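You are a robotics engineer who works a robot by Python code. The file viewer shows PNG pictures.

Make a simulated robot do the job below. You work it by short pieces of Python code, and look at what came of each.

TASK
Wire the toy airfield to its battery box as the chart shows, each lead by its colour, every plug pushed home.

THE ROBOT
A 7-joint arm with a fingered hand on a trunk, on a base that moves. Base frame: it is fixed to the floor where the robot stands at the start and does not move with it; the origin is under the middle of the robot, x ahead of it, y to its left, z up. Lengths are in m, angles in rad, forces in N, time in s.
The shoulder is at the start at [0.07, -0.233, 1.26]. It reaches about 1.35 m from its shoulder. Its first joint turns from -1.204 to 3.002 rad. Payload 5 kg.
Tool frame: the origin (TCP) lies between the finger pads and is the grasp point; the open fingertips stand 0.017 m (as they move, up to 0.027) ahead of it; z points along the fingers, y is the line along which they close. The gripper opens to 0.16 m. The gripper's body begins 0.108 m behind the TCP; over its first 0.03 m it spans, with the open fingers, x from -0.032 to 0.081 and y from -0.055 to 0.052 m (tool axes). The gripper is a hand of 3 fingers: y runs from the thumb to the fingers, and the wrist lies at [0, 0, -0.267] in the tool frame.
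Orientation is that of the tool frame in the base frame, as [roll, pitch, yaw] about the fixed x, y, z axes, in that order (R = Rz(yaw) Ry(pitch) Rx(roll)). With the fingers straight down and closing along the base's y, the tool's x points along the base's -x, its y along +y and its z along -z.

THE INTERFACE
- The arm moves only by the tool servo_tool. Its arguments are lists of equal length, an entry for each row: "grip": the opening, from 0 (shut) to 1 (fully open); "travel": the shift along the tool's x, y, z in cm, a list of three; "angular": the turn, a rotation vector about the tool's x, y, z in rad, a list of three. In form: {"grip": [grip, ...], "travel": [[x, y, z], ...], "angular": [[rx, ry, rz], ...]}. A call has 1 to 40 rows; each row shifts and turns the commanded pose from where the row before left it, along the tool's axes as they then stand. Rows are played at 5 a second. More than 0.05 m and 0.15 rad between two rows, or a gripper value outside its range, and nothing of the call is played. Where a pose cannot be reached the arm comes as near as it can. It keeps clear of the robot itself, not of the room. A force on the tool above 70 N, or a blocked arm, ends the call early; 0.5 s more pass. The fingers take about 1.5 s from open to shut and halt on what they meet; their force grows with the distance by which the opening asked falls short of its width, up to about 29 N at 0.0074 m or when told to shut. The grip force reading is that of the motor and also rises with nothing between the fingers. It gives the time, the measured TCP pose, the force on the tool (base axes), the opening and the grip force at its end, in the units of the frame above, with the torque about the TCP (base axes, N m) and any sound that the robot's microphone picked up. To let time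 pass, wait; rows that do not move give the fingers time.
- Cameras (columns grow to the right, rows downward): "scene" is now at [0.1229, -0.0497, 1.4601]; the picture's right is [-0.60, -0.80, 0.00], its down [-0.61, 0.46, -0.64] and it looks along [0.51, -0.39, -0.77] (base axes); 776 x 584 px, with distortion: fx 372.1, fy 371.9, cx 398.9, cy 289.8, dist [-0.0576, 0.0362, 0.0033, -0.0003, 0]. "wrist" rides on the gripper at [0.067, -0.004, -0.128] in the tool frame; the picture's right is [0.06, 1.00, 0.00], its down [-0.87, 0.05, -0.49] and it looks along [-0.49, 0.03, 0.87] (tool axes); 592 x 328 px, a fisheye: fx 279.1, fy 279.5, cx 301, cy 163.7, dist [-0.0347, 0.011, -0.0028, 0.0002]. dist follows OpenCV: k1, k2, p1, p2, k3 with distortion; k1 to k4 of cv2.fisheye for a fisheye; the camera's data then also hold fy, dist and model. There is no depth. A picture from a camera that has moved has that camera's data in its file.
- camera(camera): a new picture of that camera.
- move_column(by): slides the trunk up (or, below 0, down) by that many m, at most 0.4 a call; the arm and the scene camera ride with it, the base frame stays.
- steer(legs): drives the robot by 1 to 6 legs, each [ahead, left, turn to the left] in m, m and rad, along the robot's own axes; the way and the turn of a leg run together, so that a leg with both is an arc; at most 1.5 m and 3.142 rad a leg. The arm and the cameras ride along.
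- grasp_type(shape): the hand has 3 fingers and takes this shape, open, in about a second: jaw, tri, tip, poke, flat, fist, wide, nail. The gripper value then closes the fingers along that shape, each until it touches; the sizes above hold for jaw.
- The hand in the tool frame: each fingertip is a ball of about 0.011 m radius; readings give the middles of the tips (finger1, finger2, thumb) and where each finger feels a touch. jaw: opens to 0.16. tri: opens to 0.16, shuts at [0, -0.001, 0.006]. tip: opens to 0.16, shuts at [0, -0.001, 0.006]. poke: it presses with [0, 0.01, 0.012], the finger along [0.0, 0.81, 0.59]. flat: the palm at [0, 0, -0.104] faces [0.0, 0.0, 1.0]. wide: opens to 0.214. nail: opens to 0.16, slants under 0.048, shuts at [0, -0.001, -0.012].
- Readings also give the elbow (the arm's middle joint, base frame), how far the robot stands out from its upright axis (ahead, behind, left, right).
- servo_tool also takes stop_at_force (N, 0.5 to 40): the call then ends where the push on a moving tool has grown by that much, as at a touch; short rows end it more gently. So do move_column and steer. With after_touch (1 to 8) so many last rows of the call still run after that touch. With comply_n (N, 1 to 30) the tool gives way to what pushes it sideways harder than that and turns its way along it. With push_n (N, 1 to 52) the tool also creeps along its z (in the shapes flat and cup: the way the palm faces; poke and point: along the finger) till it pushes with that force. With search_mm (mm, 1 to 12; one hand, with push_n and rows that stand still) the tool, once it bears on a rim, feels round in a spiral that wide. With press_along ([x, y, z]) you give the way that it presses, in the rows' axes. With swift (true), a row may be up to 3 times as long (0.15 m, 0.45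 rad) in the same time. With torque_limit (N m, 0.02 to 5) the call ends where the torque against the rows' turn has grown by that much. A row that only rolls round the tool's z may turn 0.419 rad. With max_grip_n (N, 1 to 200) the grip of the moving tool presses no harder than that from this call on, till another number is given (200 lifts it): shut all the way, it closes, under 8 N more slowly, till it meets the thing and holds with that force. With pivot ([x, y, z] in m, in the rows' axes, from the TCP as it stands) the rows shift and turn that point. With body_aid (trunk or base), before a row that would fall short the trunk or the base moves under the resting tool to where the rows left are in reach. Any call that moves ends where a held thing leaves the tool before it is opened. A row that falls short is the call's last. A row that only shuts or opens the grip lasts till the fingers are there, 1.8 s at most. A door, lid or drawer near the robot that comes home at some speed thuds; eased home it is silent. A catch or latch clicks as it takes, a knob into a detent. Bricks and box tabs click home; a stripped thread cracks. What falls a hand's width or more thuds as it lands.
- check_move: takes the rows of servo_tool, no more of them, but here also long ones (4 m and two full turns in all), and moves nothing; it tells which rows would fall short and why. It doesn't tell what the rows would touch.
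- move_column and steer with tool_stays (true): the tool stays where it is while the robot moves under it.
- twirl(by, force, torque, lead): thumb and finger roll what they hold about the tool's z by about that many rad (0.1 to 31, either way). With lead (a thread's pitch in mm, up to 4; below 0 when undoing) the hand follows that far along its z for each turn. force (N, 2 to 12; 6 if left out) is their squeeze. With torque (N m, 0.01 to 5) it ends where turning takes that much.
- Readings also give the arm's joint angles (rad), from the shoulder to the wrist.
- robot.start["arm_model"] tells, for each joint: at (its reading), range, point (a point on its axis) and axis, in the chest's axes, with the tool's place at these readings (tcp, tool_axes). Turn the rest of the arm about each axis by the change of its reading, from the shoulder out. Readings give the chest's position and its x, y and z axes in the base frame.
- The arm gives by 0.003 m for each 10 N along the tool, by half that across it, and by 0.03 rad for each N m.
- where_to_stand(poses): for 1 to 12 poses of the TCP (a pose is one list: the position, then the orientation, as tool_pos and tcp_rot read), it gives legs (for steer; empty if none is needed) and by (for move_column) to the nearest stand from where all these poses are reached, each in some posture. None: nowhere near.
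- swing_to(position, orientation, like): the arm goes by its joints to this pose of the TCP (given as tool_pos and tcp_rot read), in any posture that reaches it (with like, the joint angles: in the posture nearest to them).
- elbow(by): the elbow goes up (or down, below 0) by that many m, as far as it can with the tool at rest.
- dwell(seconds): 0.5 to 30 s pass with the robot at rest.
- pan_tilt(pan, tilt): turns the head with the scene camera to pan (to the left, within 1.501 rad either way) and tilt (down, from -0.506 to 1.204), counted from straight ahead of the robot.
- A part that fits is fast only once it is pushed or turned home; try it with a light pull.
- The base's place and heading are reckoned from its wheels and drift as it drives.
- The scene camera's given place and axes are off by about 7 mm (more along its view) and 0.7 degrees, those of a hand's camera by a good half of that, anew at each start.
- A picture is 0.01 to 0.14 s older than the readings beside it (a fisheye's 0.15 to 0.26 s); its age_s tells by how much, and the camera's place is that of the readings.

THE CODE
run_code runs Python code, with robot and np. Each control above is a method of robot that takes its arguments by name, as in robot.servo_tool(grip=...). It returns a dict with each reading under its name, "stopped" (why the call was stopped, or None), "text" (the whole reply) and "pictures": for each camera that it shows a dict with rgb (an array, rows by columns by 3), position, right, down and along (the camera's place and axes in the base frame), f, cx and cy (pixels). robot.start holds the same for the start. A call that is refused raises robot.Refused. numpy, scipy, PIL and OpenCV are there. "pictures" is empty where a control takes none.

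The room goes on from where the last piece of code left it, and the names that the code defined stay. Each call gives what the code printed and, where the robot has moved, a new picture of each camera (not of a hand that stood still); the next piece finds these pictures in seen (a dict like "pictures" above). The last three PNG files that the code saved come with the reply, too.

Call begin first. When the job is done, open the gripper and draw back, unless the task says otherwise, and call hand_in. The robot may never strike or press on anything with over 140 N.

Request:
begin()

```text
The code runs in /workdir/runs/start0.
time_s: 0.0
tool_pos: [0.616, 0.3199, 1.0406]
tcp_rot: [-3.14, -0.001, 3.14]
wrist_force: [0.5, 0.3, 0.2]
ft_torque: [-0.02, -0.02, 0.0]
opening: 0.16
gripper_force: 0.1
shape: jaw
fingertips: [[0.015, 0.09, 0.0062], [-0.0141, 0.0894, 0.0073], [-0.0003, -0.0919, 0.0044]]
joint angles: [1.894, -0.157, -1.635, 1.552, -1.461, 0.318, 1.716]
elbow: [0.5881, -0.1091, 1.4331]
trunk travel left (down, up): [-0.65, 0.29]
robot x, y, heading: [0.0029, -0.0005, -0.003]
stands out: [0.68, 0.28, 0.422, 0.313]
chest position: [0.0063, 0.0005, 1.2606]
chest axes: [[1.0, 0.0, -0.0046], [0.0, 1.0, 0.0003], [0.0046, -0.0003, 1.0]]
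head pan, tilt: [-0.641, 0.869]
at 0 s; pictures: scene, wrist
```

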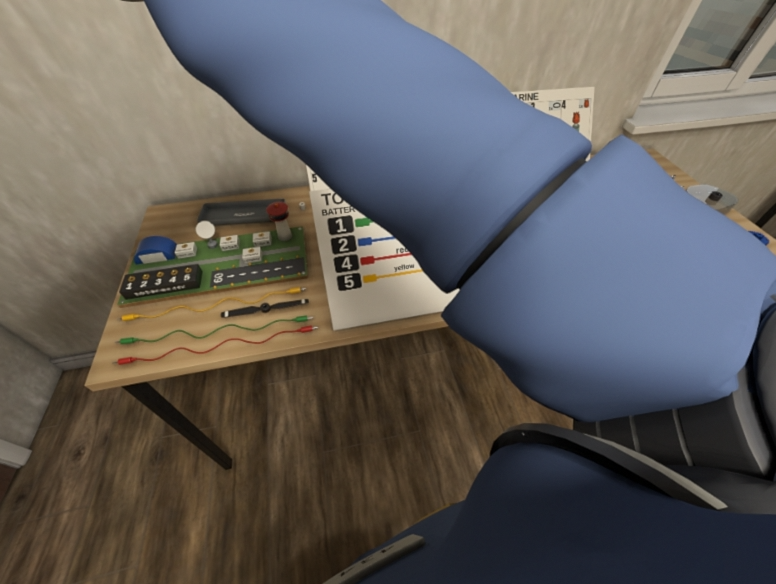

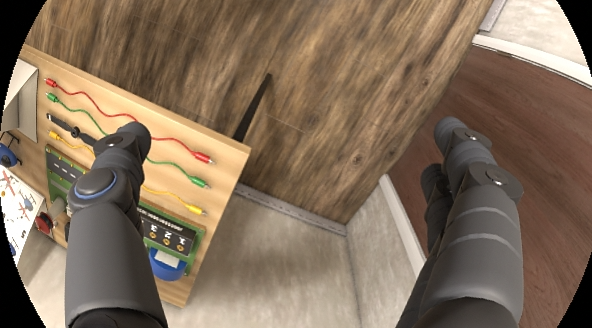

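```python
s=robot.start
for k,v in s.items():
    if k=='pictures':
        for c,p in v.items():
            print(c,{a:(b if a!='rgb' else b.shape) for a,b in p.items()})
    else: print(k,v)
import os
print(os.listdir('.'))
from PIL import Image
im=Image.fromarray(s['pictures']['scene']['rgb']).crop((80,150,480,400)).resize((1600,1000),Image.LANCZOS); im.save('a.png')
```

```text
stopped None
text time_s: 0.0
tool_pos: [0.616, 0.3199, 1.0406]
tcp_rot: [-3.14, -0.001, 3.14]
wrist_force: [0.5, 0.3, 0.2]
ft_torque: [-0.02, -0.02, 0.0]
opening: 0.16
gripper_force: 0.1
shape: jaw
fingertips: [[0.015, 0.09, 0.0062], [-0.0141, 0.0894, 0.0073], [-0.0003, -0.0919, 0.0044]]
joint angles: [1.894, -0.157, -1.635, 1.552, -1.461, 0.318, 1.716]
elbow: [0.5881, -0.1091, 1.4331]
trunk travel left (down, up): [-0.65, 0.29]
robot x, y, heading: [0.0029, -0.0005, -0.003]
stands out: [0.68, 0.28, 0.422, 0.313]
chest position: [0.0063, 0.0005, 1.2606]
chest axes: [[1.0, 0.0, -0.0046], [0.0, 1.0, 0.0003], [0.0046, -0.0003, 1.0]]
head pan, tilt: [-0.641, 0.869]
time_s 0.0
tool_pos [0.616, 0.3199, 1.0406]
tcp_rot [-3.14, -0.001, 3.14]
wrist_force [0.5, 0.3, 0.2]
ft_torque [-0.02, -0.02, 0.0]
opening 0.16
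gripper_force 0.1
shape jaw
fingertips [[0.015, 0.09, 0.0062], [-0.0141, 0.0894, 0.0073], [-0.0003, -0.0919, 0.0044]]
joint angles [1.894, -0.157, -1.635, 1.552, -1.461, 0.318, 1.716]
elbow [0.5881, -0.1091, 1.4331]
trunk travel left (down, up) [-0.65, 0.29]
robot x, y, heading [0.0029, -0.0005, -0.003]
stands out [0.68, 0.28, 0.422, 0.313]
chest position [0.0063, 0.0005, 1.2606]
chest axes [[1.0, 0.0, -0.0046], [0.0, 1.0, 0.0003], [0.0046, -0.0003, 1.0]]
head pan, tilt [-0.641, 0.869]
scene {'position': array([ 0.1229, -0.0497,  1.4601]), 'right': array([-0.5976, -0.8018,  0.0026]), 'down': array([-0.615 ,  0.4563, -0.6431]), 'along': array([ 0.5145, -0.3859, -0.7658]), 'f': 372.1, 'cx': 398.9, 'cy': 289.8, 'fy': 371.9, 'dist': array([-0.0576,  0.0362,  0.0033, -0.0003,  0.    ]), 'model': 'radial', 'age_s': 0.02, 'rgb': (584, 776, 3)}
wrist {'position': array([0.5483, 0.3182, 1.1664]), 'right': array([-6.300e-02,  9.981e-01,  5.000e-04]), 'down': array([0.8699, 0.0547, 0.49  ]), 'along': array([ 0.4891,  0.0313, -0.8717]), 'f': 279.1, 'cx': 301.0, 'cy': 163.7, 'fy': 279.5, 'dist': array([-0.0347,  0.011 , -0.0028,  0.0002]), 'model': 'fisheye', 'age_s': 0.23, 'rgb': (328, 592, 3)}
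arm_model {'at': [1.89333, -0.15673, -1.6352, 1.55107, -1.46136, 0.31713, 1.71496], 'range': [[-1.15192, 2.96706], [-0.40143, 2.56563], [-2.56563, 2.56563], [0.03491, 2.51327], [-1.46608, 1.46608], [-2.00713, 2.00713], [-3.00197, 3.00197]], 'point': [[0.0642, -0.1449, 0.0009], [0.0642, -0.2329, 0.0009], [0.2217, -0.2066, 0.0544], [0.5847, -0.108, 0.175], [0.574, 0.3164, 0.1425], [0.6039, 0.3206, 0.0532], [0.6043, 0.3206, -0.0018]], 'axis': [[0.0, -1.0, 0.0003], [0.3214, -0.0003, -0.9469], [0.9353, 0.1562, 0.3174], [-0.3303, 0.0639, 0.9417], [0.9376, 0.1367, 0.3196], [-0.1438, 0.9896, -0.0016], [0.0082, -0.0004, -1.0]], 'slides': [False, False, False, False, False, False, False], 'tcp': [0.6061, 0.3205, -0.2135], 'tool_axes': [[-1.0, -0.0001, -0.0082], [-0.0001, 1.0, -0.0004], [0.0082, -0.0004, -1.0]]}
['now.json', '.link', '.new', '.mark', '.shown', 'printed.txt', 'pics']
at 0 s; pictures: a.png
```

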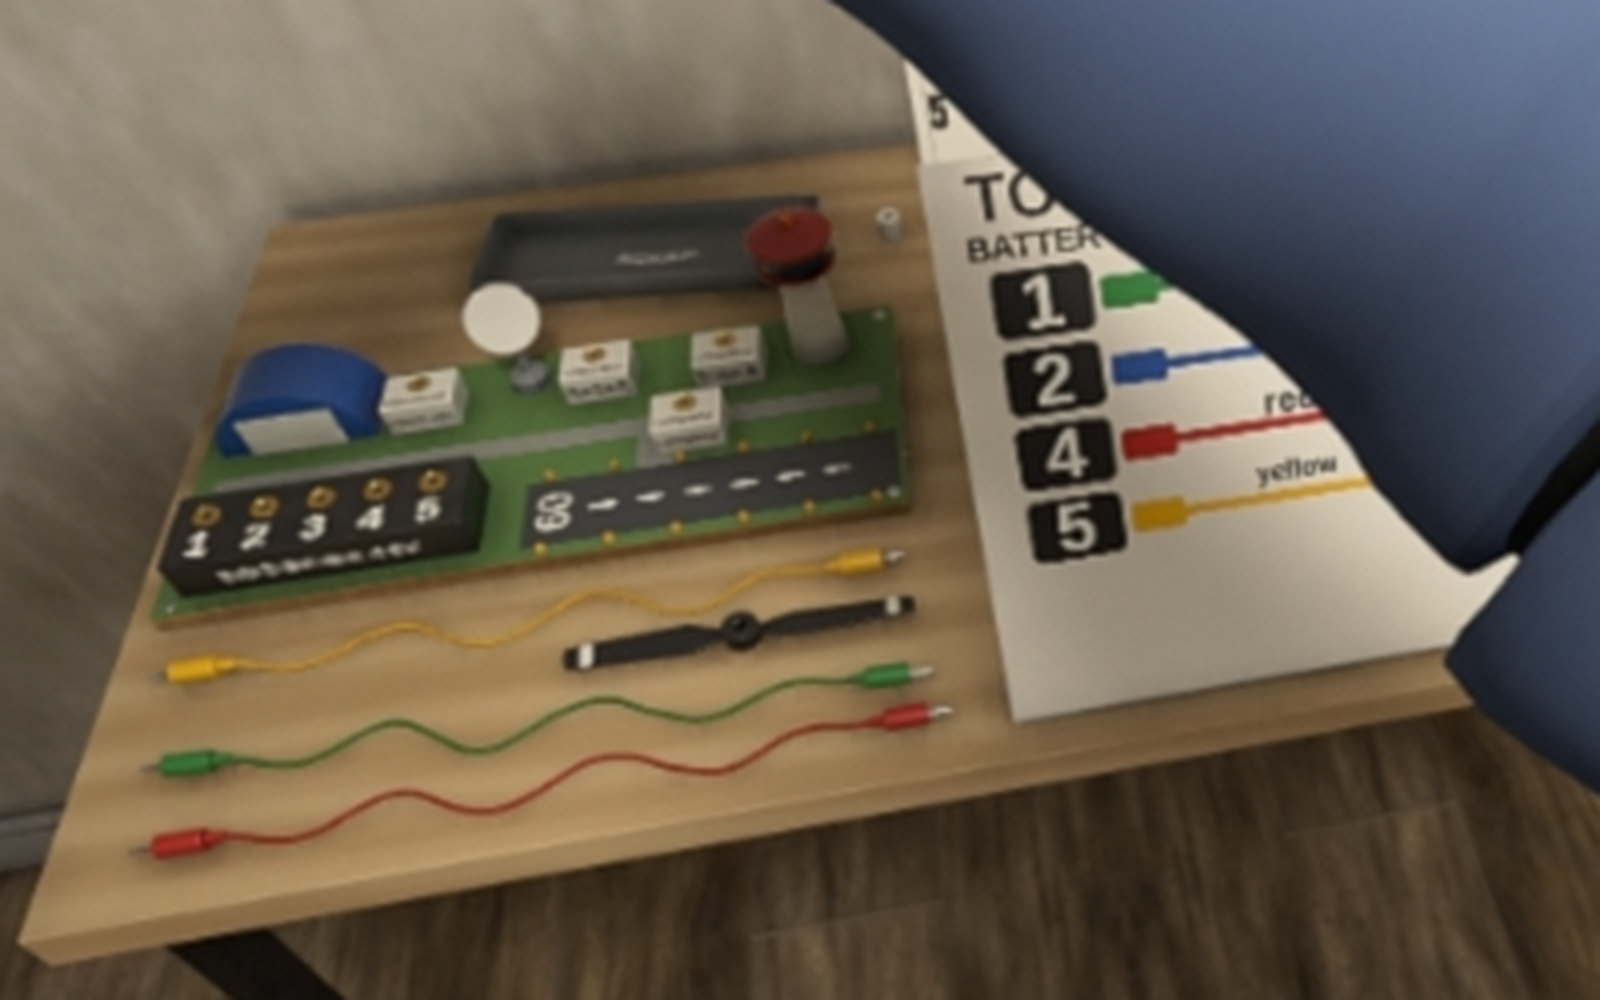

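```python
import cv2, json
from PIL import Image, ImageDraw
from scipy.spatial.transform import Rotation as Ro
np.set_printoptions(precision=4,suppress=True)
def Kmat(p): return np.array([[p['f'],0,p['cx']],[0,p.get('fy',p['f']),p['cy']],[0,0,1.]])
def Rcam(p): return np.array([p['right'],p['down'],p['along']],float).T
def ray(p,uv):
    uv=np.array(uv,float).reshape(-1,1,2)
    if p['model']=='fisheye': n=cv2.fisheye.undistortPoints(uv,Kmat(p),np.array(p['dist'],float))
    else: n=cv2.undistortPointsIter(uv,Kmat(p),np.array(p['dist'],float),None,None,(cv2.TERM_CRITERIA_COUNT,50,0))
    n=n.reshape(-1,2); d=np.c_[n,np.ones(len(n))]@Rcam(p).T
    d/=np.linalg.norm(d,axis=1)[:,None]
    return d[0] if len(d)==1 else d
def proj(p,X):
    X=np.array(X,float).reshape(-1,3); c=(X-p['position'])@Rcam(p)
    if p['model']=='fisheye':
        r=np.hypot(c[:,0],c[:,1]); th=np.arctan2(r,c[:,2]); k=p['dist']
        td=th*(1+k[0]*th**2+k[1]*th**4+k[2]*th**6+k[3]*th**8)
        s=td/np.maximum(r,1e-12)
        u=np.c_[p['f']*s*c[:,0]+p['cx'],p['fy']*s*c[:,1]+p['cy']]
    else:
        u=cv2.projectPoints(c,np.zeros(3),np.zeros(3),Kmat(p),np.array(p['dist'],float))[0].reshape(-1,2)
    return u[0] if len(u)==1 else u
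def onz(p,uv,z):
    d=np.atleast_2d(ray(p,uv)); t=(z-p['position'][2])/d[:,2]
    X=p['position']+d*t[:,None]
    return X[0] if len(X)==1 else X
def tri(obs):
    A=np.zeros((3,3));b=np.zeros(3)
    for p,uv in obs:
        d=ray(p,uv);M=np.eye(3)-np.outer(d,d);A+=M;b+=M@p['position']
    X=np.linalg.solve(A,b)
    return X,[np.round(proj(p,X)-uv,1) for p,uv in obs]
def crop(p,box,sc=4,name='a.png',grid=True,pts=None):
    rgb=p['rgb'] if isinstance(p,dict) else p
    im=Image.fromarray(rgb).crop(box); im=im.resize((int(im.width*sc),int(im.height*sc)),Image.BICUBIC)
    d=ImageDraw.Draw(im)
    if grid:
        st=10 if sc>=6 else 20
        for x in range((box[0]//st+1)*st,box[2],st):
            xx=(x+.5-box[0])*sc; d.line([(xx,0),(xx,8)],fill=(255,255,0)); d.text((xx+2,8),str(x),fill=(255,255,0))
        for y in range((box[1]//st+1)*st,box[3],st):
            yy=(y+.5-box[1])*sc; d.line([(0,yy),(8,yy)],fill=(255,255,0)); d.text((10,yy-5),str(y),fill=(255,255,0))
    if pts is not None:
        for u in np.atleast_2d(pts):
            x=(u[0]+.5-box[0])*sc;y=(u[1]+.5-box[1])*sc
            d.line([(x-5,y),(x+5,y)],fill=(255,0,255));d.line([(x,y-5),(x,y+5)],fill=(255,0,255))
    im.save(name); return im
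S0=robot.start['pictures']['scene'];W0=robot.start['pictures']['wrist']
for a,b in [((86,384),(251,148)),((125,361),(203,158)),((126,340),(199,182)),((128,317),(194,209)),((307,329),(51,83))]:
    print(tri([(S0,a),(W0,b)]))
print(open('now.json').read()[:1000]); print(os.listdir('pics'))
```

```text
(array([0.7403, 0.2518, 0.7924]), [array([-0.4,  2.5]), array([-1.7,  2.6])])
(array([0.7548, 0.177 , 0.7945]), [array([-0. , -0.8]), array([ 0.4, -0.9])])
(array([0.8015, 0.164 , 0.798 ]), [array([0.1, 0.5]), array([-0.2,  0.5])])
(array([0.8589, 0.1466, 0.8017]), [array([0.2, 0.7]), array([-0.3,  0.9])])
(array([ 0.6139, -0.1645,  0.7789]), [array([-0.2, -1.2]), array([ 0.6, -1.1])])
{"scene": "pics/001_scene", "wrist": "pics/001_wrist"}
['001_scene.png', '000_scene.png', '000_wrist.json', '000_scene.json', '001_wrist.json', '001_wrist.png', '000_wrist.png', '001_scene.json']
at 0 s; pictures: none, as the robot has not moved
```

```python
for uv in [(86,384),(444,319),(150,205),(334,329),(311,191),(660,150)]:
    print(uv,onz(S0,uv,0.78))
ims=[]
for pan,tilt in [(-1.3,0.7),(0.3,0.8),(1.2,0.8)]:
    r=robot.pan_tilt(pan=pan,tilt=tilt)
    p=r['pictures']['scene'] if 'scene' in r['pictures'] else robot.camera(camera='scene')['pictures']['scene']
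    ims.append(p['rgb'])
Image.fromarray(np.hstack(ims)).save('a.png')
r=robot.pan_tilt(pan=-0.4,tilt=0.85)
print(r['text'])
```

```text
(86, 384) [0.7574 0.256  0.78  ]
(444, 319) [ 0.4511 -0.4225  0.78  ]
(150, 205) [1.3    0.0108 0.78  ]
(334, 329) [ 0.5747 -0.2109  0.78  ]
(311, 191) [ 1.0642 -0.4132  0.78  ]
(660, 150) [ 0.5496 -1.5572  0.78  ]
time_s: 7.2
tool_pos: [0.6162, 0.3198, 1.0406]
tcp_rot: [-3.14, -0.001, 3.14]
wrist_force: [0.0, -0.5, -0.5]
ft_torque: [0.0, 0.0, 0.01]
opening: 0.16
gripper_force: 0.0
shape: jaw
fingertips: [[0.015, 0.09, 0.0062], [-0.0141, 0.0894, 0.0073], [-0.0003, -0.0919, 0.0044]]
joint angles: [1.894, -0.157, -1.635, 1.55, -1.461, 0.318, 1.714]
elbow: [0.5943, -0.1113, 1.4334]
trunk travel left (down, up): [-0.65, 0.29]
robot x, y, heading: [0.0029, -0.0005, -0.003]
stands out: [0.681, 0.28, 0.422, 0.313]
chest position: [0.0064, 0.0005, 1.2606]
chest axes: [[1.0, 0.0, -0.0046], [0.0, 1.0, 0.0003], [0.0046, -0.0003, 1.0]]
head pan, tilt: [-0.4, 0.852]
at 7 s; pictures: scene, wrist
```

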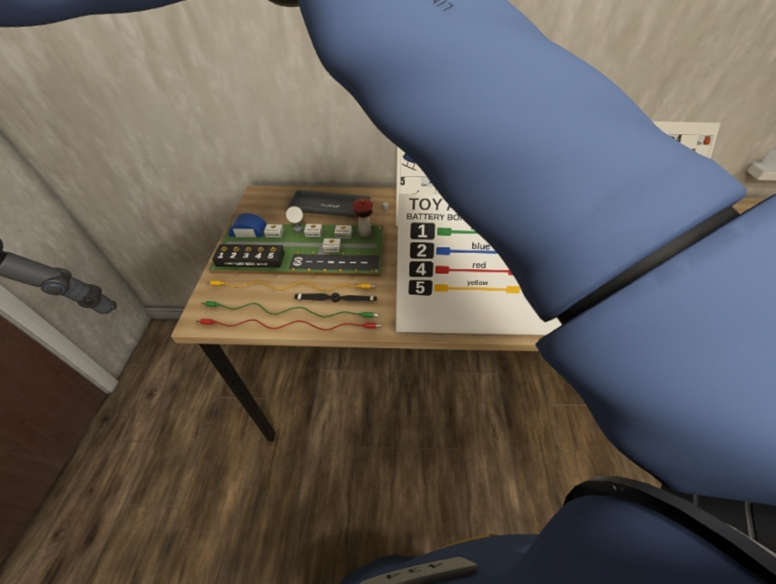

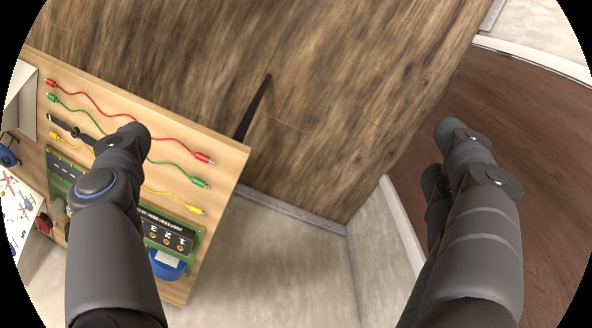

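View /workdir/runs/start0/a.png

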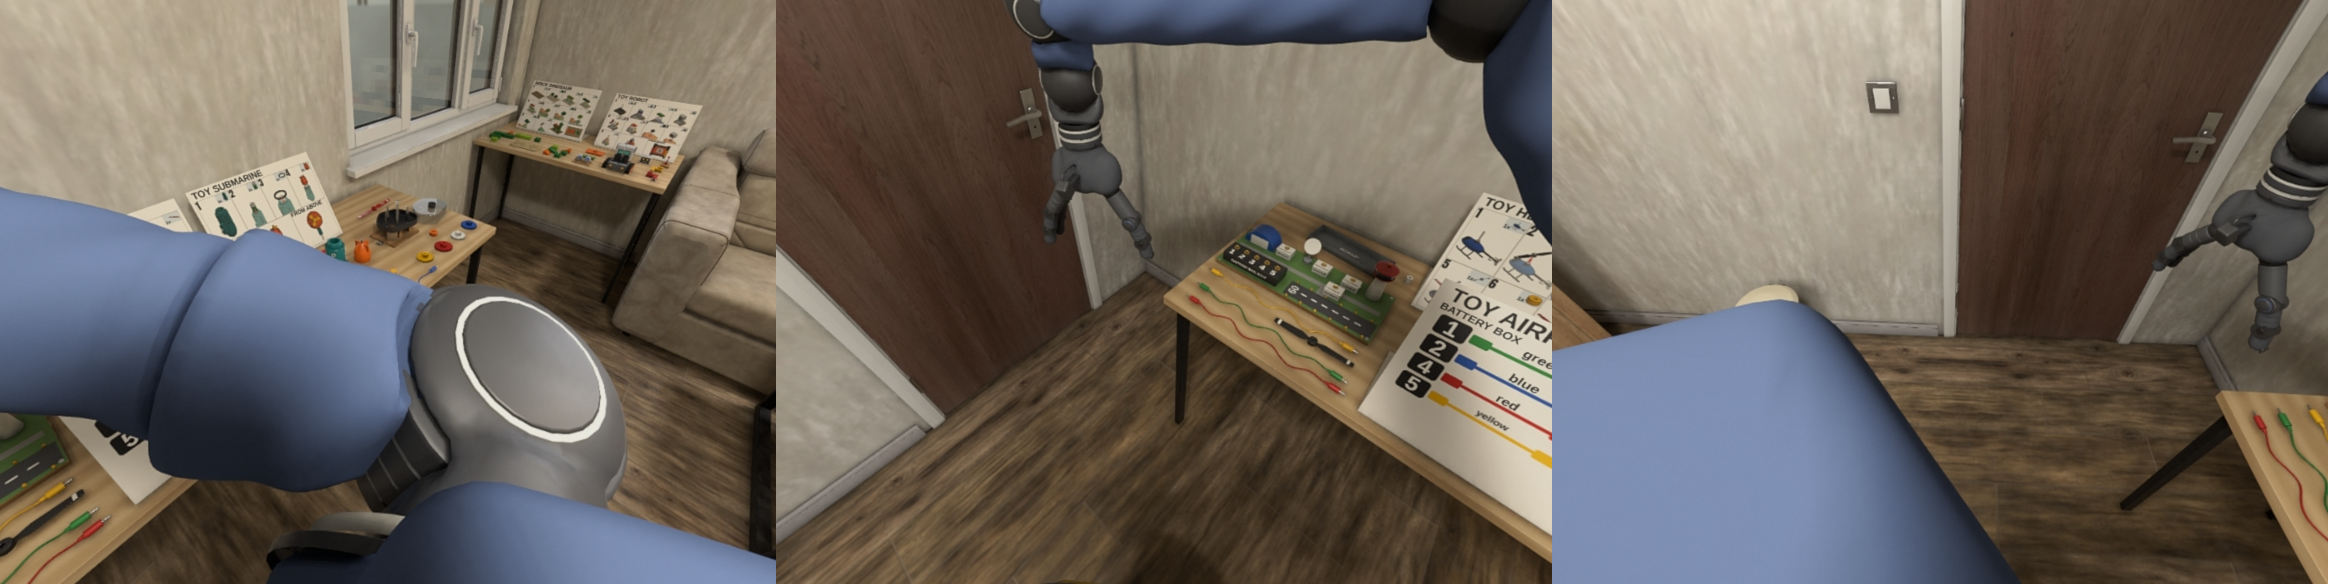

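```python
AM=robot.start['arm_model']
AT=np.array(AM['at']);RNG=np.array(AM['range']);PT=np.array(AM['point']);AX=np.array(AM['axis']);AX/=np.linalg.norm(AX,axis=1)[:,None]
TCP0=np.array(AM['tcp']);TA=np.array(AM['tool_axes']).T
last=r
def Rof(r): return Ro.from_euler('xyz',r['tcp_rot']).as_matrix()
def chest(r): return np.array(r['chest position']),np.array(r['chest axes']).T
def fk(q,ch=None):
    R=np.eye(3);t=np.zeros(3);pts=[]
    for i in range(7):
        pts.append(R@PT[i]+t)
        Ri=Ro.from_rotvec(AX[i]*(q[i]-AT[i])).as_matrix()
        t=R@(PT[i]-Ri@PT[i])+t;R=R@Ri
    p=R@TCP0+t;Rt=R@TA;pts=np.array(pts)
    if ch is not None:
        p=ch[1]@p+ch[0];Rt=ch[1]@Rt;pts=pts@ch[1].T+ch[0]
    return p,Rt,pts
from scipy.optimize import least_squares
def ik(p,R,q0,ch,w=0.01):
    def f(q):
        a,b,_=fk(q,ch)
        return np.r_[(a-p)*3,Ro.from_matrix(b@R.T).as_rotvec(),w*(q-q0)]
    lo,hi=RNG[:,0]+.03,RNG[:,1]-.03
    s=least_squares(f,np.clip(q0,lo+1e-3,hi-1e-3),bounds=(lo,hi))
    return s.x,np.linalg.norm(s.fun[:6])
print(fk(last['joint angles'],chest(last)))
print(fk(np.zeros(7),chest(last)))
print([m for m in dir(robot) if not m.startswith('_')])
Rd=Ro.from_euler('xyz',[np.pi,0,np.pi]).as_matrix()
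rng=np.random.default_rng(0)
for P in [(0.5,-0.1,1.15),(0.3,0.4,1.1),(0.2,-0.7,1.15)]:
    print(P)
    for k in range(8):
        q0=rng.uniform(RNG[:,0],RNG[:,1]); q,e=ik(np.array(P),Rd,q0,chest(last),0.001)
        if e<0.01: print(np.round(q,2),fk(q,chest(last))[2][3])
```

```text
(array([0.6117, 0.3215, 1.045 ]), array([[-1.    , -0.0005,  0.0034],
       [-0.0005,  1.    ,  0.0006],
       [-0.0034,  0.0006, -1.    ]]), array([[ 0.0706, -0.1444,  1.2612],
       [ 0.0706, -0.2324,  1.2611],
       [ 0.2283, -0.2061,  1.314 ],
       [ 0.5918, -0.1074,  1.4332],
       [ 0.5812,  0.317 ,  1.4011],
       [ 0.6108,  0.3213,  1.3117],
       [ 0.6109,  0.3214,  1.2567]]))
(array([ 0.0708, -0.2326, -0.0855]), array([[-0.0001,  1.    ,  0.0002],
       [ 1.    ,  0.0001, -0.0001],
       [-0.0001,  0.0002, -1.    ]]), array([[ 0.0706, -0.1444,  1.2612],
       [ 0.0706, -0.2324,  1.2612],
       [ 0.0706, -0.2324,  1.0928],
       [ 0.1084, -0.2324,  0.6996],
       [ 0.0708, -0.2324,  0.2754],
       [ 0.0707, -0.2325,  0.1812],
       [ 0.0708, -0.2325,  0.1262]]))
['Refused', 'start']
(0.5, -0.1, 1.15)
[ 2.16  0.63 -1.62  2.36 -1.44  0.55  1.75] [ 0.4659 -0.5334  1.5257]
(0.3, 0.4, 1.1)
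(0.2, -0.7, 1.15)
[ 0.91  2.41 -0.82  2.27 -1.44  0.53  0.09] [-0.2281 -0.6277  1.5283]
[2.87 0.14 1.69 2.3  0.32 0.65 0.32] [ 0.224  -0.3457  1.7907]
at 7 s; pictures: none, as the robot has not moved
```

```python
from scipy.spatial.transform import Slerp
GRIP=[1.0]
def upd(r):
    global last
    last=r
    if r.get('stopped'): print('STOPPED:',r['stopped'])
    return r
def P(): return np.array(last['tool_pos'],float)
def RR(): return Rof(last)
def mkrows(wps,p0=None,R0=None,step=0.04,astep=0.12,grip=None):
    p0=P() if p0 is None else p0; R0=RR() if R0 is None else R0
    T=[];A=[]
    for p1,R1 in wps:
        p1=p0 if p1 is None else np.array(p1,float); R1=R0 if R1 is None else R1
        rv=Ro.from_matrix(R0.T@R1).as_rotvec()
        n=max(1,int(np.ceil(max(np.linalg.norm(p1-p0)/step,np.linalg.norm(rv)/astep)-1e-9)))
        for i in range(n):
            Ri=R0@Ro.from_rotvec(rv*i/n).as_matrix()
            T.append((Ri.T@(p1-p0)/n*100).tolist());A.append((rv/n).tolist())
        p0,R0=p1,R1
    g=GRIP[0] if grip is None else grip
    return dict(grip=[float(g)]*len(T),travel=T,angular=A)
def st(r=None):
    r=r or last
    print('t',r['time_s'],'p',r['tool_pos'],'rot',r['tcp_rot'],'F',r['wrist_force'],'open',r['opening'],'gf',r['gripper_force'],'q',r['joint angles'],'elb',r['elbow'])
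def goto(p=None,R=None,step=0.04,astep=0.12,grip=None,wps=None,**kw):
    rows=mkrows(wps or [(p,R)],step=step,astep=astep,grip=grip)
    if grip is not None: GRIP[0]=grip
    n=len(rows['grip'])
    for i in range(0,n,40):
        r=upd(robot.servo_tool(**{k:v[i:i+40] for k,v in rows.items()},**kw))
        if r.get('stopped'): break
    return r
def chk(p=None,R=None,wps=None):
    r=robot.check_move(**mkrows(wps or [(p,R)],step=0.1,astep=0.3)); print(r['text']); return r
def cam(c): return robot.camera(camera=c)['pictures'][c]
def Rz(a): return Ro.from_rotvec([0,0,a]).as_matrix()
upd(robot.move_column(by=0.2)); st()
chk([0.55,-0.55,1.26],Rz(-0.4)@Rd)
```

```text
t 10.2 p [0.6166, 0.3192, 1.2401] rot [-3.14, -0.001, 3.14] F [-0.5, 0.1, 0.1] open 0.16 gf 0.1 q [1.892, -0.155, -1.634, 1.553, -1.463, 0.318, 1.716] elb [0.5899, -0.1118, 1.6302]
would fall short: row 9 (row 9: joint 3, 5 at its end (1 is at the shoulder); short by 0.042 m and 0.017 rad; another posture of the arm reaches the last pose; with body_aid the robot looks for a place from which the rows are in reach)
fingertips at the last pose, as now bent (base frame): [[0.57, -0.46, 1.254], [0.598, -0.472, 1.254], [0.514, -0.634, 1.255]]
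at 10 s; pictures: scene, wrist
```

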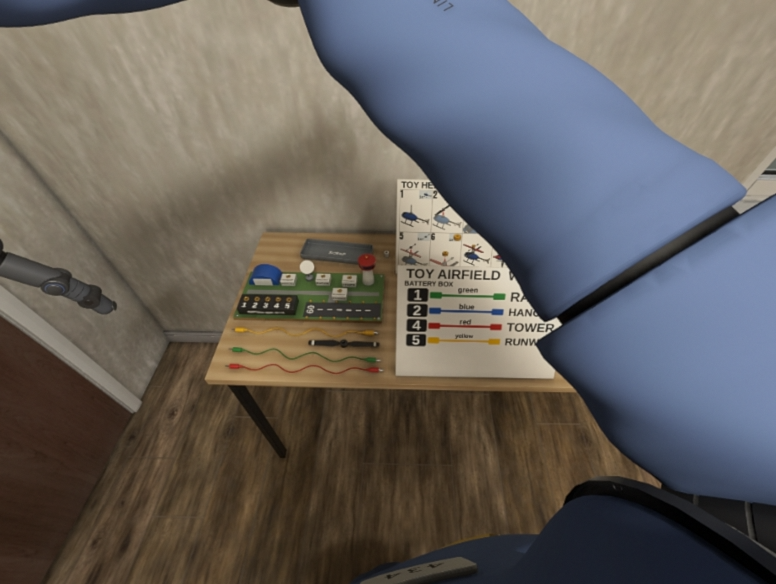

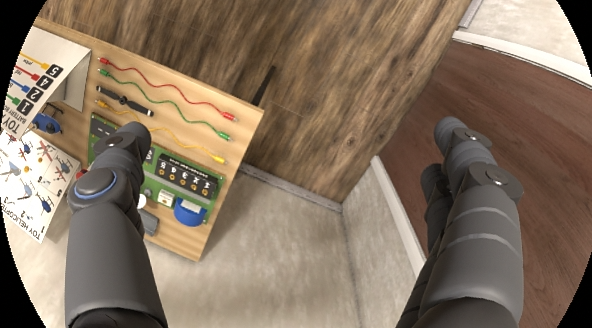

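```python
c=chk([0.62,-0.65,1.26],Rz(-0.4)@Rd)
if 'would fall short' not in c['text']:
    goto([0.62,-0.65,1.26],Rz(-0.4)@Rd); st()
else:
    goto([0.62,-0.45,1.26],Rz(-0.4)@Rd); st()
```

```text
would fall short: row 10 (row 10: joint 3, 5 at its end (1 is at the shoulder); short by 0.061 m and 0.017 rad; another posture of the arm reaches the last pose; with body_aid the robot looks for a place from which the rows are in reach)
fingertips at the last pose, as now bent (base frame): [[0.641, -0.56, 1.254], [0.669, -0.572, 1.254], [0.584, -0.734, 1.254]]
t 15.3 p [0.6186, -0.4489, 1.2595] rot [3.137, -0.004, 2.742] F [0.6, 0.6, 0.0] open 0.1601 gf 0.0 q [2.435, 1.068, -2.323, 2.08, -1.417, 0.347, 1.29] elb [0.2829, -0.7105, 1.6657]
at 15 s; pictures: scene, wrist
```

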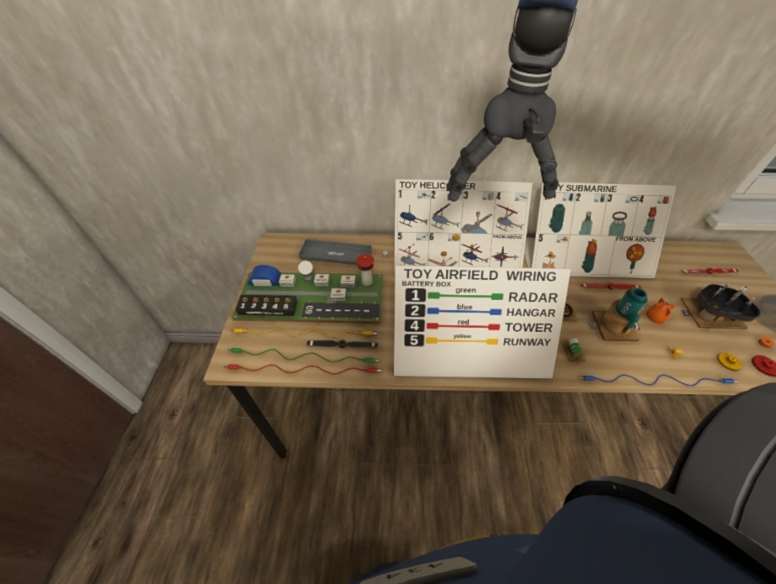

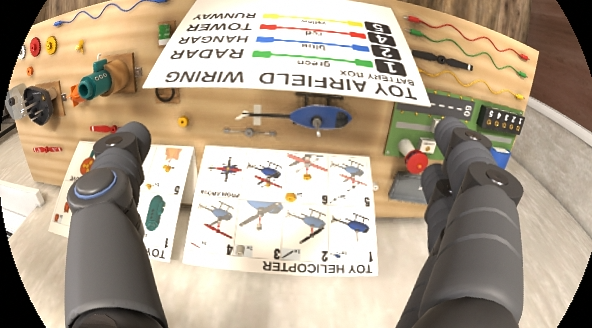

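```python
S1=seen['scene'];W1=seen['wrist']
crop(S1,(195,220,425,400),6,'a.png'); crop(S1,(540,250,776,410),6,'b.png')
for uv in [(206,380),(394,384),(560,388),(740,392),(266,233),(394,375),(554,377),(589,379),(728,381)]:
    print(uv,onz(S1,uv,0.785))
print(tri([(S1,(395,267)),(W1,(431,106))]),tri([(S1,(571,269)),(W1,(142,88))]))
print(tri([(S1,(366,260)),(W1,(418,161))]))
```

```text
(206, 380) [0.7456 0.2503 0.785 ]
(394, 384) [ 0.5451 -0.1986  0.785 ]
(560, 388) [ 0.3673 -0.5847  0.785 ]
(740, 392) [ 0.177  -1.0043  0.785 ]
(266, 233) [1.2775 0.004  0.785 ]
(394, 375) [ 0.5687 -0.2083  0.785 ]
(554, 377) [ 0.3988 -0.5902  0.785 ]
(589, 379) [ 0.3575 -0.6714  0.785 ]
(728, 381) [ 0.2096 -1.005   0.785 ]
(array([ 0.7236, -0.2774,  1.0143]), [array([-0.3, -0.3]), array([-0.5, -0.5])]) (array([ 0.5483, -0.6754,  1.0149]), [array([ 1.3, -0.5]), array([ 1.9, -0.3])])
(array([ 0.921 , -0.264 ,  0.8607]), [array([0.7, 0.8]), array([0.8, 1.1])])
at 15 s; pictures: a.png, b.png
```

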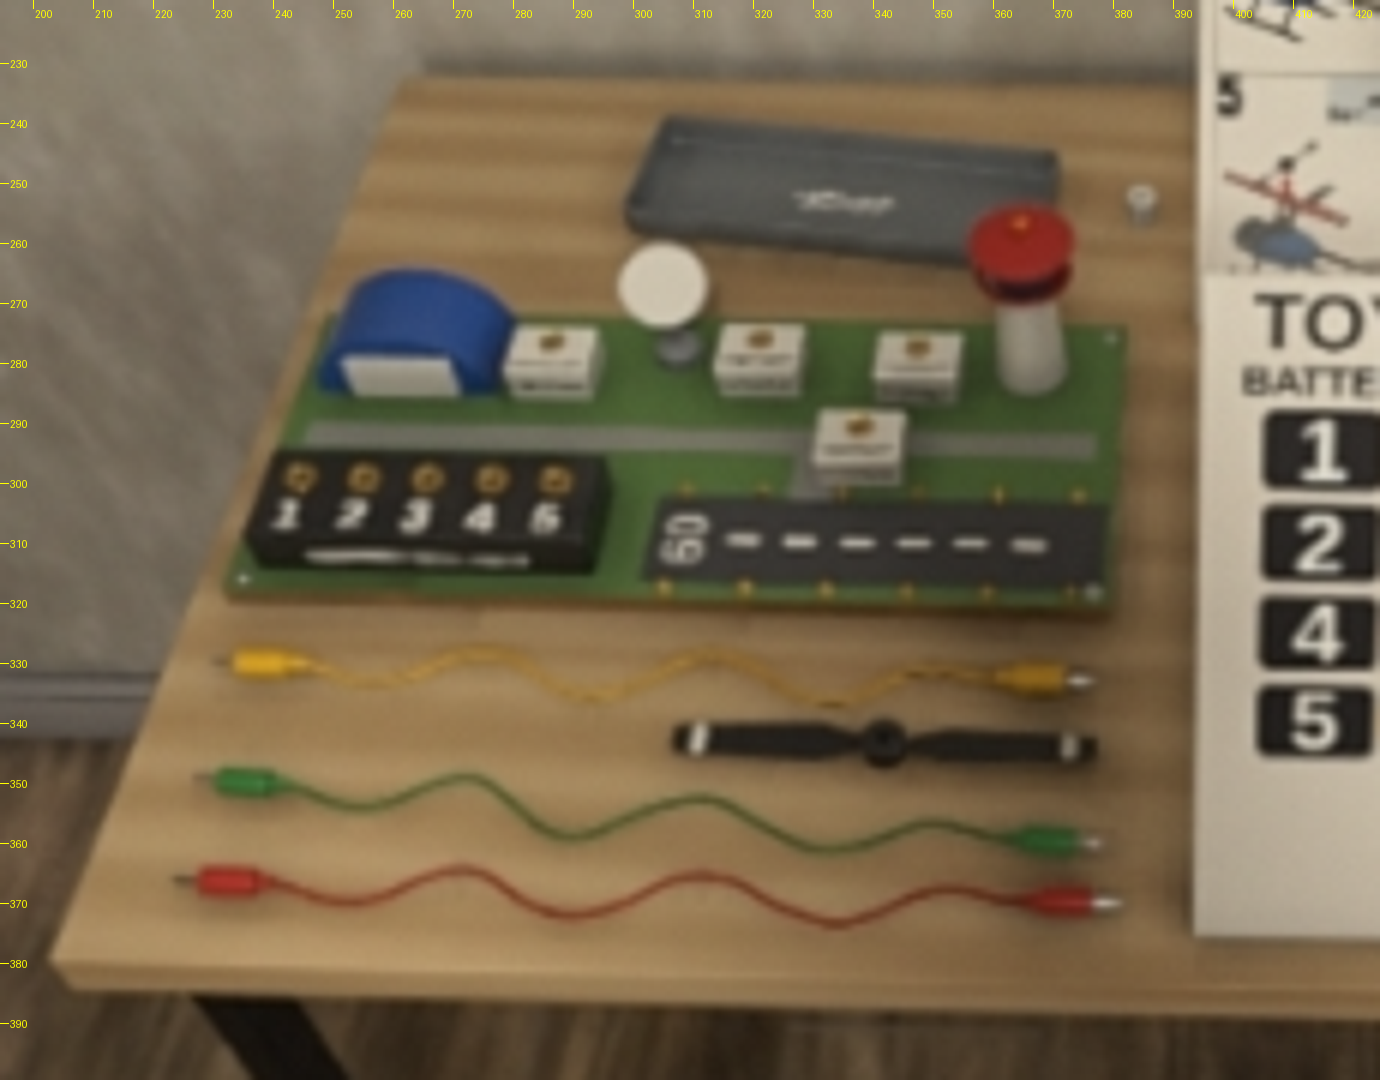

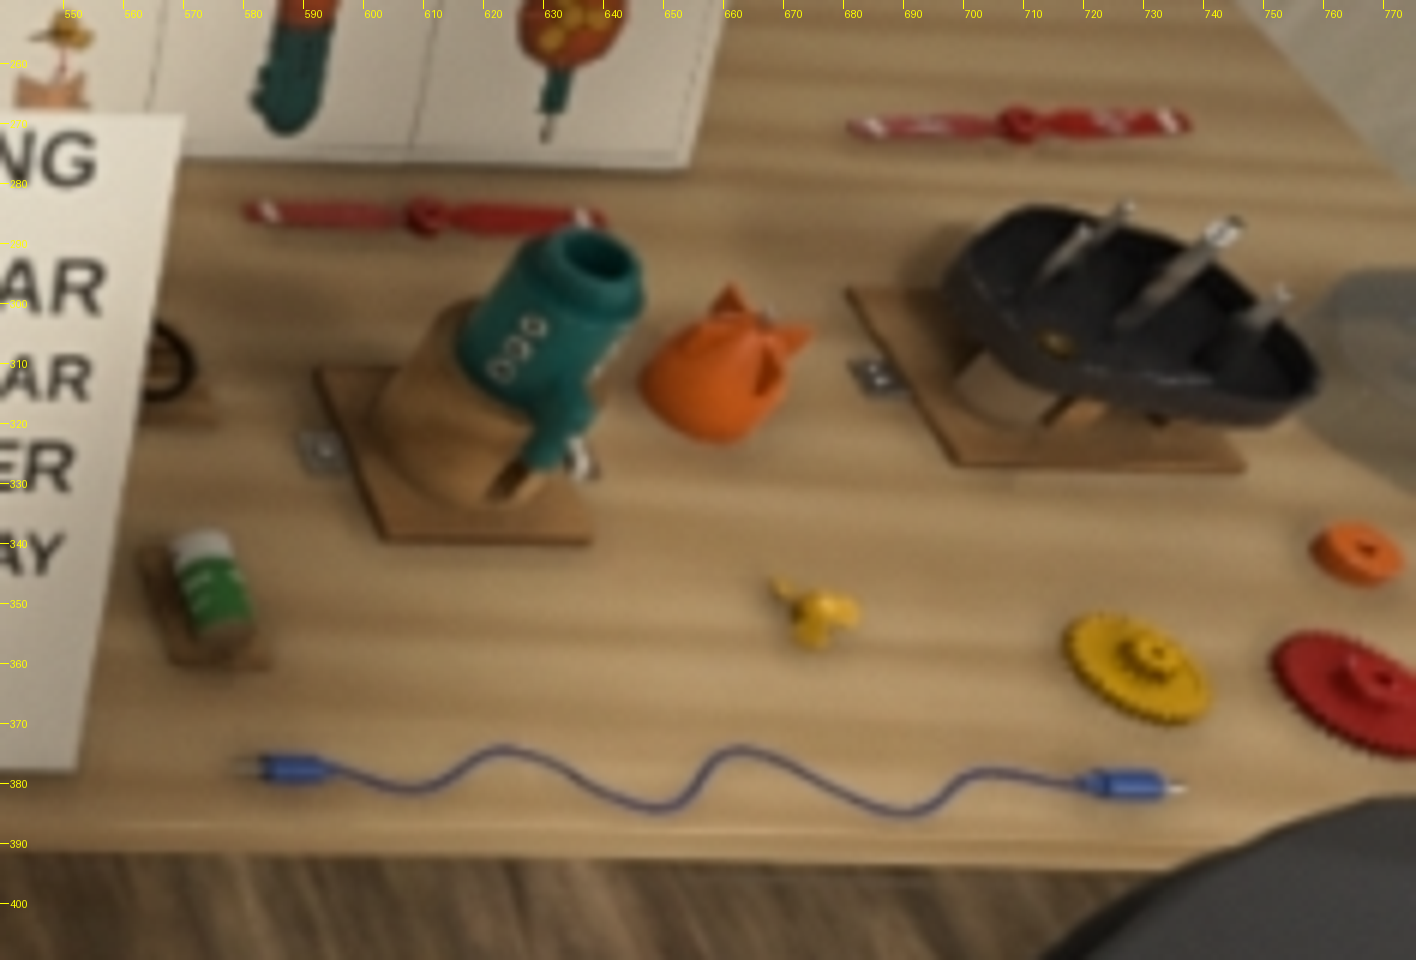

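```python
TH=-0.425
RT=Rz(TH)
def toT(p): return np.array(p,float)@RT
def frT(p): return np.array(p,float)@RT.T
for n,uv,z in [('b1',(244.5,299),.82),('b5',(287,299.5),.82),('han',(286.5,276.5),.815),('rad',(321,276),.815),('tow',(347.5,277.5),.815),('run',(337.5,290.5),.815),
  ('yL',(237.5,330),.79),('yR',(367.5,332.5),.79),('gL',(235,350),.79),('gR',(369,360),.79),('rL',(232,366.5),.79),('rR',(371.5,370),.79),('bL',(588,377.5),.79),('bR',(728,380.5),.79)]:
    print(n,toT(onz(S1,uv,z)))
def Rtool(z,x):
    z=np.array(z,float);z/=np.linalg.norm(z);x=np.array(x,float);x=x-z*(x@z);x/=np.linalg.norm(x)
    return np.array([x,np.cross(z,x),z]).T
s=c=0.7071
poses={'pickA':([.66,.45,.79],Rtool([0,s,-c],[0,c,s])),'insA':([.81,.4,.85],Rtool([0,-c,-s],[0,s,-c])),
'pickB':([.66,.11,.79],Rtool([0,-s,-c],[0,-c,s])),'insB':([.91,.27,.85],Rtool([0,c,-s],[0,-s,-c]))}
for Xb,Yb,zc in [(0.1,0.3,1.26),(0.1,0.5,1.26),(0.1,0.7,1.26),(0.1,0.5,1.05),(0.1,0.5,1.5)]:
    ch=(np.array([Xb,Yb,zc]),np.eye(3));print(Xb,Yb,zc)
    for n,(p,R) in poses.items():
        sols=[]
        for k in range(8):
            q0=rng.uniform(RNG[:,0],RNG[:,1])*0.5+0.5*np.array([1.3,0.6,-1.2,1.5,0,0,0]); q,e=ik(np.array(p),R,q0,ch,0.001)
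            if e<0.01:
                m=np.minimum(q-RNG[:,0],RNG[:,1]-q).min(); sols.append((m,q))
        sols.sort(key=lambda a:-a[0])
        if sols: print('  ',n,len(sols),round(sols[0][0],2),np.round(sols[0][1],2),np.round(fk(sols[0][1],ch)[2][3],2))
        else: print('  ',n,None)
```

```text
b1 [0.8223 0.4952 0.82  ]
b5 [0.823  0.3673 0.82  ]
han [0.9199 0.392  0.815 ]
rad [0.924  0.2836 0.815 ]
tow [0.9193 0.1997 0.815 ]
run [0.8653 0.2237 0.815 ]
yL [0.7318 0.4981 0.79  ]
yR [0.7323 0.1239 0.79  ]
gL [0.6655 0.4843 0.79  ]
gR [0.6441 0.1128 0.79  ]
rL [0.6146 0.4764 0.79  ]
rR [0.6144 0.1039 0.79  ]
bL [ 0.6041 -0.4602  0.79  ]
bR [ 0.6041 -0.8252  0.79  ]
0.1 0.3 1.26
   pickA 6 0.34 [ 0.78  0.53 -1.06  2.07 -1.12 -0.31  2.67] [ 0.53 -0.19  0.92]
   insA None
   pickB 4 0.03 [ 1.9  -0.11 -2.54  2.02 -1.28  0.21  0.29] [0.7  0.15 1.41]
   insB 8 0.76 [ 1.51  0.72 -1.81  1.65 -0.64  0.39 -0.53] [ 0.61 -0.28  1.23]
0.1 0.5 1.26
   pickA 5 0.37 [ 0.69  0.9  -0.94  2.15 -1.07 -0.06  2.5 ] [ 0.42 -0.15  0.99]
   insA None
   pickB None
   insB 7 0.56 [ 1.4   0.94 -1.61  1.56 -0.9   0.53 -0.85] [ 0.52 -0.17  1.2 ]
0.1 0.7 1.26
   pickA 5 0.44 [ 0.89  1.27 -1.24  2.07 -0.86  0.28  2.3 ] [ 0.33 -0.06  1.15]
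   insA None
   pickB None
   insB 6 0.56 [ 1.6   1.04 -1.94  1.34 -0.91  0.83 -1.09] [0.48 0.   1.26]
0.1 0.5 1.05
   pickA 4 0.12 [ 0.94  0.86 -0.73  2.3  -1.32  0.14  2.88] [ 0.49 -0.14  0.85]
   insA 1 0.03 [ 2.27 -0.18 -2.45  1.72 -1.44  0.6   2.91] [0.6  0.39 1.38]
   pickB None
   insB 8 0.39 [ 1.66  0.97 -1.57  1.63 -1.08  0.64 -0.71] [ 0.51 -0.18  1.08]
0.1 0.5 1.5
   pickA 6 0.71 [ 0.69  0.84 -1.37  1.8  -0.66 -0.02  2.16] [ 0.43 -0.13  1.2 ]
   insA None
   pickB 2 0.03 [ 1.41  0.32 -2.5   1.72 -1.44 -0.36  0.03] [0.69 0.11 1.38]
   insB 7 0.67 [ 1.25  0.79 -1.89  1.3  -0.54  0.59 -0.92] [ 0.56 -0.1   1.36]
at 15 s; pictures: none, as the robot has not moved
```

```python
def best(p,R,ch,n=6):
    sols=[]
    for k in range(n):
        q0=rng.uniform(RNG[:,0],RNG[:,1])*0.5+0.5*np.array([1.3,0.6,-1.2,1.5,0,0,0]); q,e=ik(np.array(p),R,q0,ch,0.001)
        if e<0.01:
            m=np.minimum(q-RNG[:,0],RNG[:,1]-q).min(); sols.append((m,q))
    sols.sort(key=lambda a:-a[0])
    return sols[0] if sols else None
import time
t0=time.time()
poses={'pickA':([.66,.48,.79],Rtool([0,s,-c],[0,c,s])),'insB_bat':([.82,.45,.85],Rtool([0,c,-s],[0,-s,-c])),
'pickB':([.66,.11,.79],Rtool([0,-s,-c],[0,-c,s])),'pickB2':([.66,.11,.79],Rtool([0,-s,-c],[0,c,-s])),'insB':([.92,.27,.85],Rtool([0,c,-s],[0,-s,-c])),
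'insF':([.92,.27,.85],Rtool([c,0,-s],[-s,0,-c]))}
for Xb,Yb,psi,zc in [(0.1,0.6,-0.6,1.26),(0.1,0.6,-0.6,1.5),(0.15,0.85,-0.9,1.35),(0.15,0.75,-0.3,1.5)]:
    ch=(np.array([Xb,Yb,zc]),Rz(psi));print(Xb,Yb,psi,zc)
    for n,(p,R) in poses.items():
        b=best(p,R,ch)
        print('  ',n,None if b is None else (round(b[0],2),np.round(b[1],2),np.round(fk(b[1],ch)[2][3],2)))
print(time.time()-t0)
```

```text
0.1 0.6 -0.6 1.26
   pickA (np.float64(0.06), array([ 0.89,  0.3 , -1.09,  1.78, -1.41,  0.01,  2.24]), array([0.31, 0.01, 0.93]))
   insB_bat (np.float64(0.6), array([ 1.49,  0.2 , -1.76,  1.46, -0.82,  0.54, -0.76]), array([ 0.44, -0.  ,  1.21]))
   pickB None
   pickB2 (np.float64(0.03), array([ 1.81, -0.1 , -2.4 ,  1.77, -1.44, -0.19,  2.82]), array([0.52, 0.13, 1.37]))
   insB (np.float64(0.2), array([ 1.7 ,  0.06, -2.37,  1.06, -0.11,  1.07, -0.47]), array([0.48, 0.05, 1.31]))
   insF (np.float64(0.71), array([ 1.54,  0.31, -1.85,  1.72, -0.66, -0.6 ,  0.59]), array([ 0.39, -0.05,  1.23]))
0.1 0.6 -0.6 1.5
   pickA (np.float64(0.67), array([ 1.04,  0.3 , -1.75,  1.49, -0.79,  0.22,  2.06]), array([0.34, 0.  , 1.22]))
   insB_bat (np.float64(0.49), array([ 1.19,  0.09, -1.78,  1.13, -0.85,  0.48, -1.1 ]), array([0.44, 0.07, 1.29]))
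   pickB (np.float64(0.16), array([ 0.6 ,  0.33, -1.25,  1.54, -0.06, -1.84, -2.64]), array([0.2 , 0.07, 1.06]))
   pickB2 (np.float64(0.16), array([ 0.63,  0.34, -1.32,  1.54,  0.09, -1.84,  0.4 ]), array([0.21, 0.06, 1.07]))
   insB (np.float64(0.27), array([ 1.3 , -0.09, -2.29,  0.55, -0.47,  1.13, -0.95]), array([0.51, 0.14, 1.33]))
   insF (np.float64(0.71), array([ 0.89,  0.31, -1.43,  1.45, -0.38, -0.72, -0.23]), array([0.3 , 0.02, 1.16]))
0.15 0.85 -0.9 1.35
   pickA (np.float64(0.24), array([ 1.2 ,  0.26, -1.6 ,  1.4 , -1.22,  0.44,  1.79]), array([0.24, 0.18, 1.15]))
   insB_bat (np.float64(0.23), array([ 1.62, -0.08, -2.34,  1.11, -0.3 ,  1.04, -0.77]), array([0.41, 0.26, 1.35]))
   pickB (np.float64(0.29), array([ 0.82,  0.3 , -1.32,  1.49,  0.7 , -1.72,  2.64]), array([0.16, 0.26, 0.99]))
   pickB2 (np.float64(0.3), array([ 0.74,  0.3 , -1.1 ,  1.53, -0.01, -1.7 ,  0.03]), array([0.14, 0.27, 0.96]))
   insB None
   insF (np.float64(0.66), array([ 1.21,  0.25, -1.52,  1.36, -0.61, -0.35, -0.12]), array([0.25, 0.18, 1.16]))
0.15 0.75 -0.3 1.5
   pickA (np.float64(0.59), array([ 0.81,  0.83, -1.43,  1.66, -0.88,  0.22,  1.91]), array([0.31, 0.05, 1.23]))
   insB_bat (np.float64(0.64), array([ 1.28,  0.66, -1.93,  1.42, -0.63,  0.55, -1.03]), array([0.47, 0.08, 1.35]))
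   pickB (np.float64(0.24), array([ 0.22,  0.61, -0.52,  1.67, -0.81, -1.76, -2.19]), array([0.19, 0.18, 1.05]))
   pickB2 (np.float64(0.28), array([ 0.32,  0.75, -0.88,  1.71,  0.14, -1.73,  0.31]), array([0.19, 0.12, 1.1 ]))
   insB (np.float64(0.57), array([ 1.29,  0.48, -1.98,  0.77, -0.89,  0.97, -1.41]), array([0.54, 0.14, 1.34]))
   insF (np.float64(0.88), array([ 0.26,  0.49, -0.36,  1.64, -0.57, -0.78, -0.77]), array([0.23, 0.22, 1.02]))
31.230899333953857
at 15 s; pictures: none, as the robot has not moved
```

```python
for uv in [(167,342),(137,413),(60,530),(286,457)]:
    print(uv,toT(onz(S1,uv,0.0)))
r=upd(robot.pan_tilt(pan=0.9,tilt=1.0)); p=cam('scene'); Image.fromarray(p['rgb']).save('a.png'); SL=p
print(last['stands out'])
```

```text
(167, 342) [1.1836 1.2953 0.    ]
(137, 413) [0.7925 1.2659 0.    ]
(60, 530) [0.3383 1.3273 0.    ]
(286, 457) [0.6194 0.5201 0.    ]
[0.684, 0.28, 0.28, 0.82]
at 17 s; pictures: scene, wrist, a.png
```

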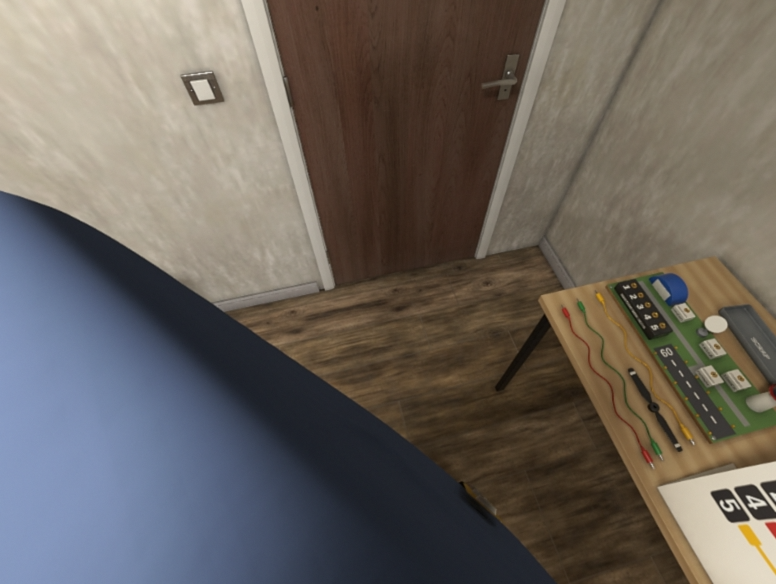

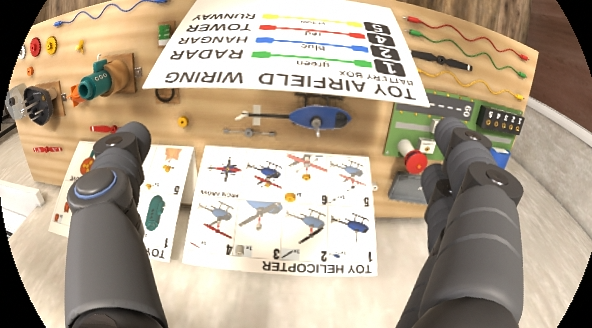

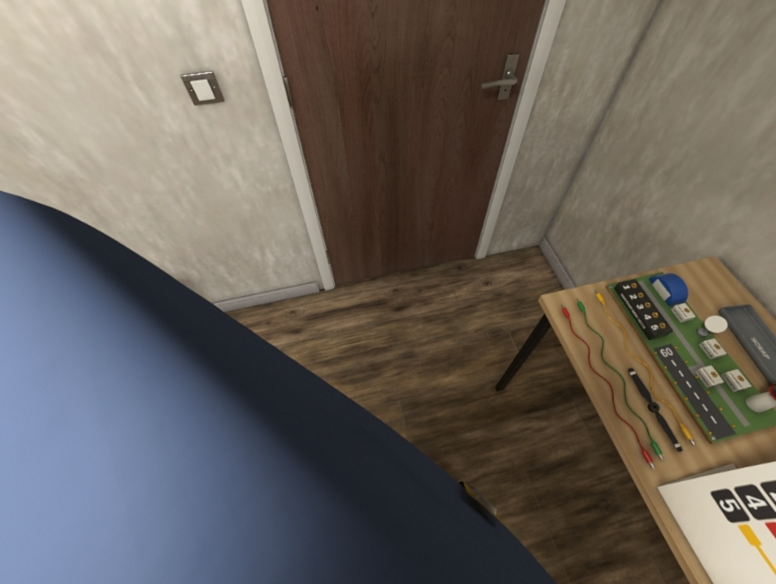

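```python
tgt=frT([0.17,0.60,0])
r=upd(robot.steer(legs=[[float(tgt[0]),float(tgt[1]),0.0],[0,0,-0.70]])); print(r['text'])
r=upd(robot.pan_tilt(pan=0.0,tilt=0.9))
```

```text
time_s: 22.4
tool_pos: [0.6017, -0.2738, 1.2588]
tcp_rot: [3.135, -0.003, 2.063]
wrist_force: [-0.2, 0.0, 0.4]
ft_torque: [-0.01, -0.01, 0.01]
opening: 0.1601
gripper_force: 0.1
shape: jaw
fingertips: [[0.015, 0.09, 0.0063], [-0.015, 0.0907, 0.0065], [-0.0003, -0.0919, 0.0044]]
joint angles: [2.431, 1.068, -2.323, 2.079, -1.414, 0.347, 1.288]
elbow: [0.1783, -0.2631, 1.6693]
trunk travel left (down, up): [-0.85, 0.09]
robot x, y, heading: [0.3998, 0.464, -0.678]
stands out: [0.683, 0.28, 0.28, 0.82]
chest position: [0.3984, 0.4563, 1.4603]
chest axes: [[0.7784, -0.6278, -0.0022], [0.6278, 0.7784, 0.006], [-0.0021, -0.0061, 1.0]]
head pan, tilt: [0.902, 0.998]
at 24 s; pictures: scene, wrist
```

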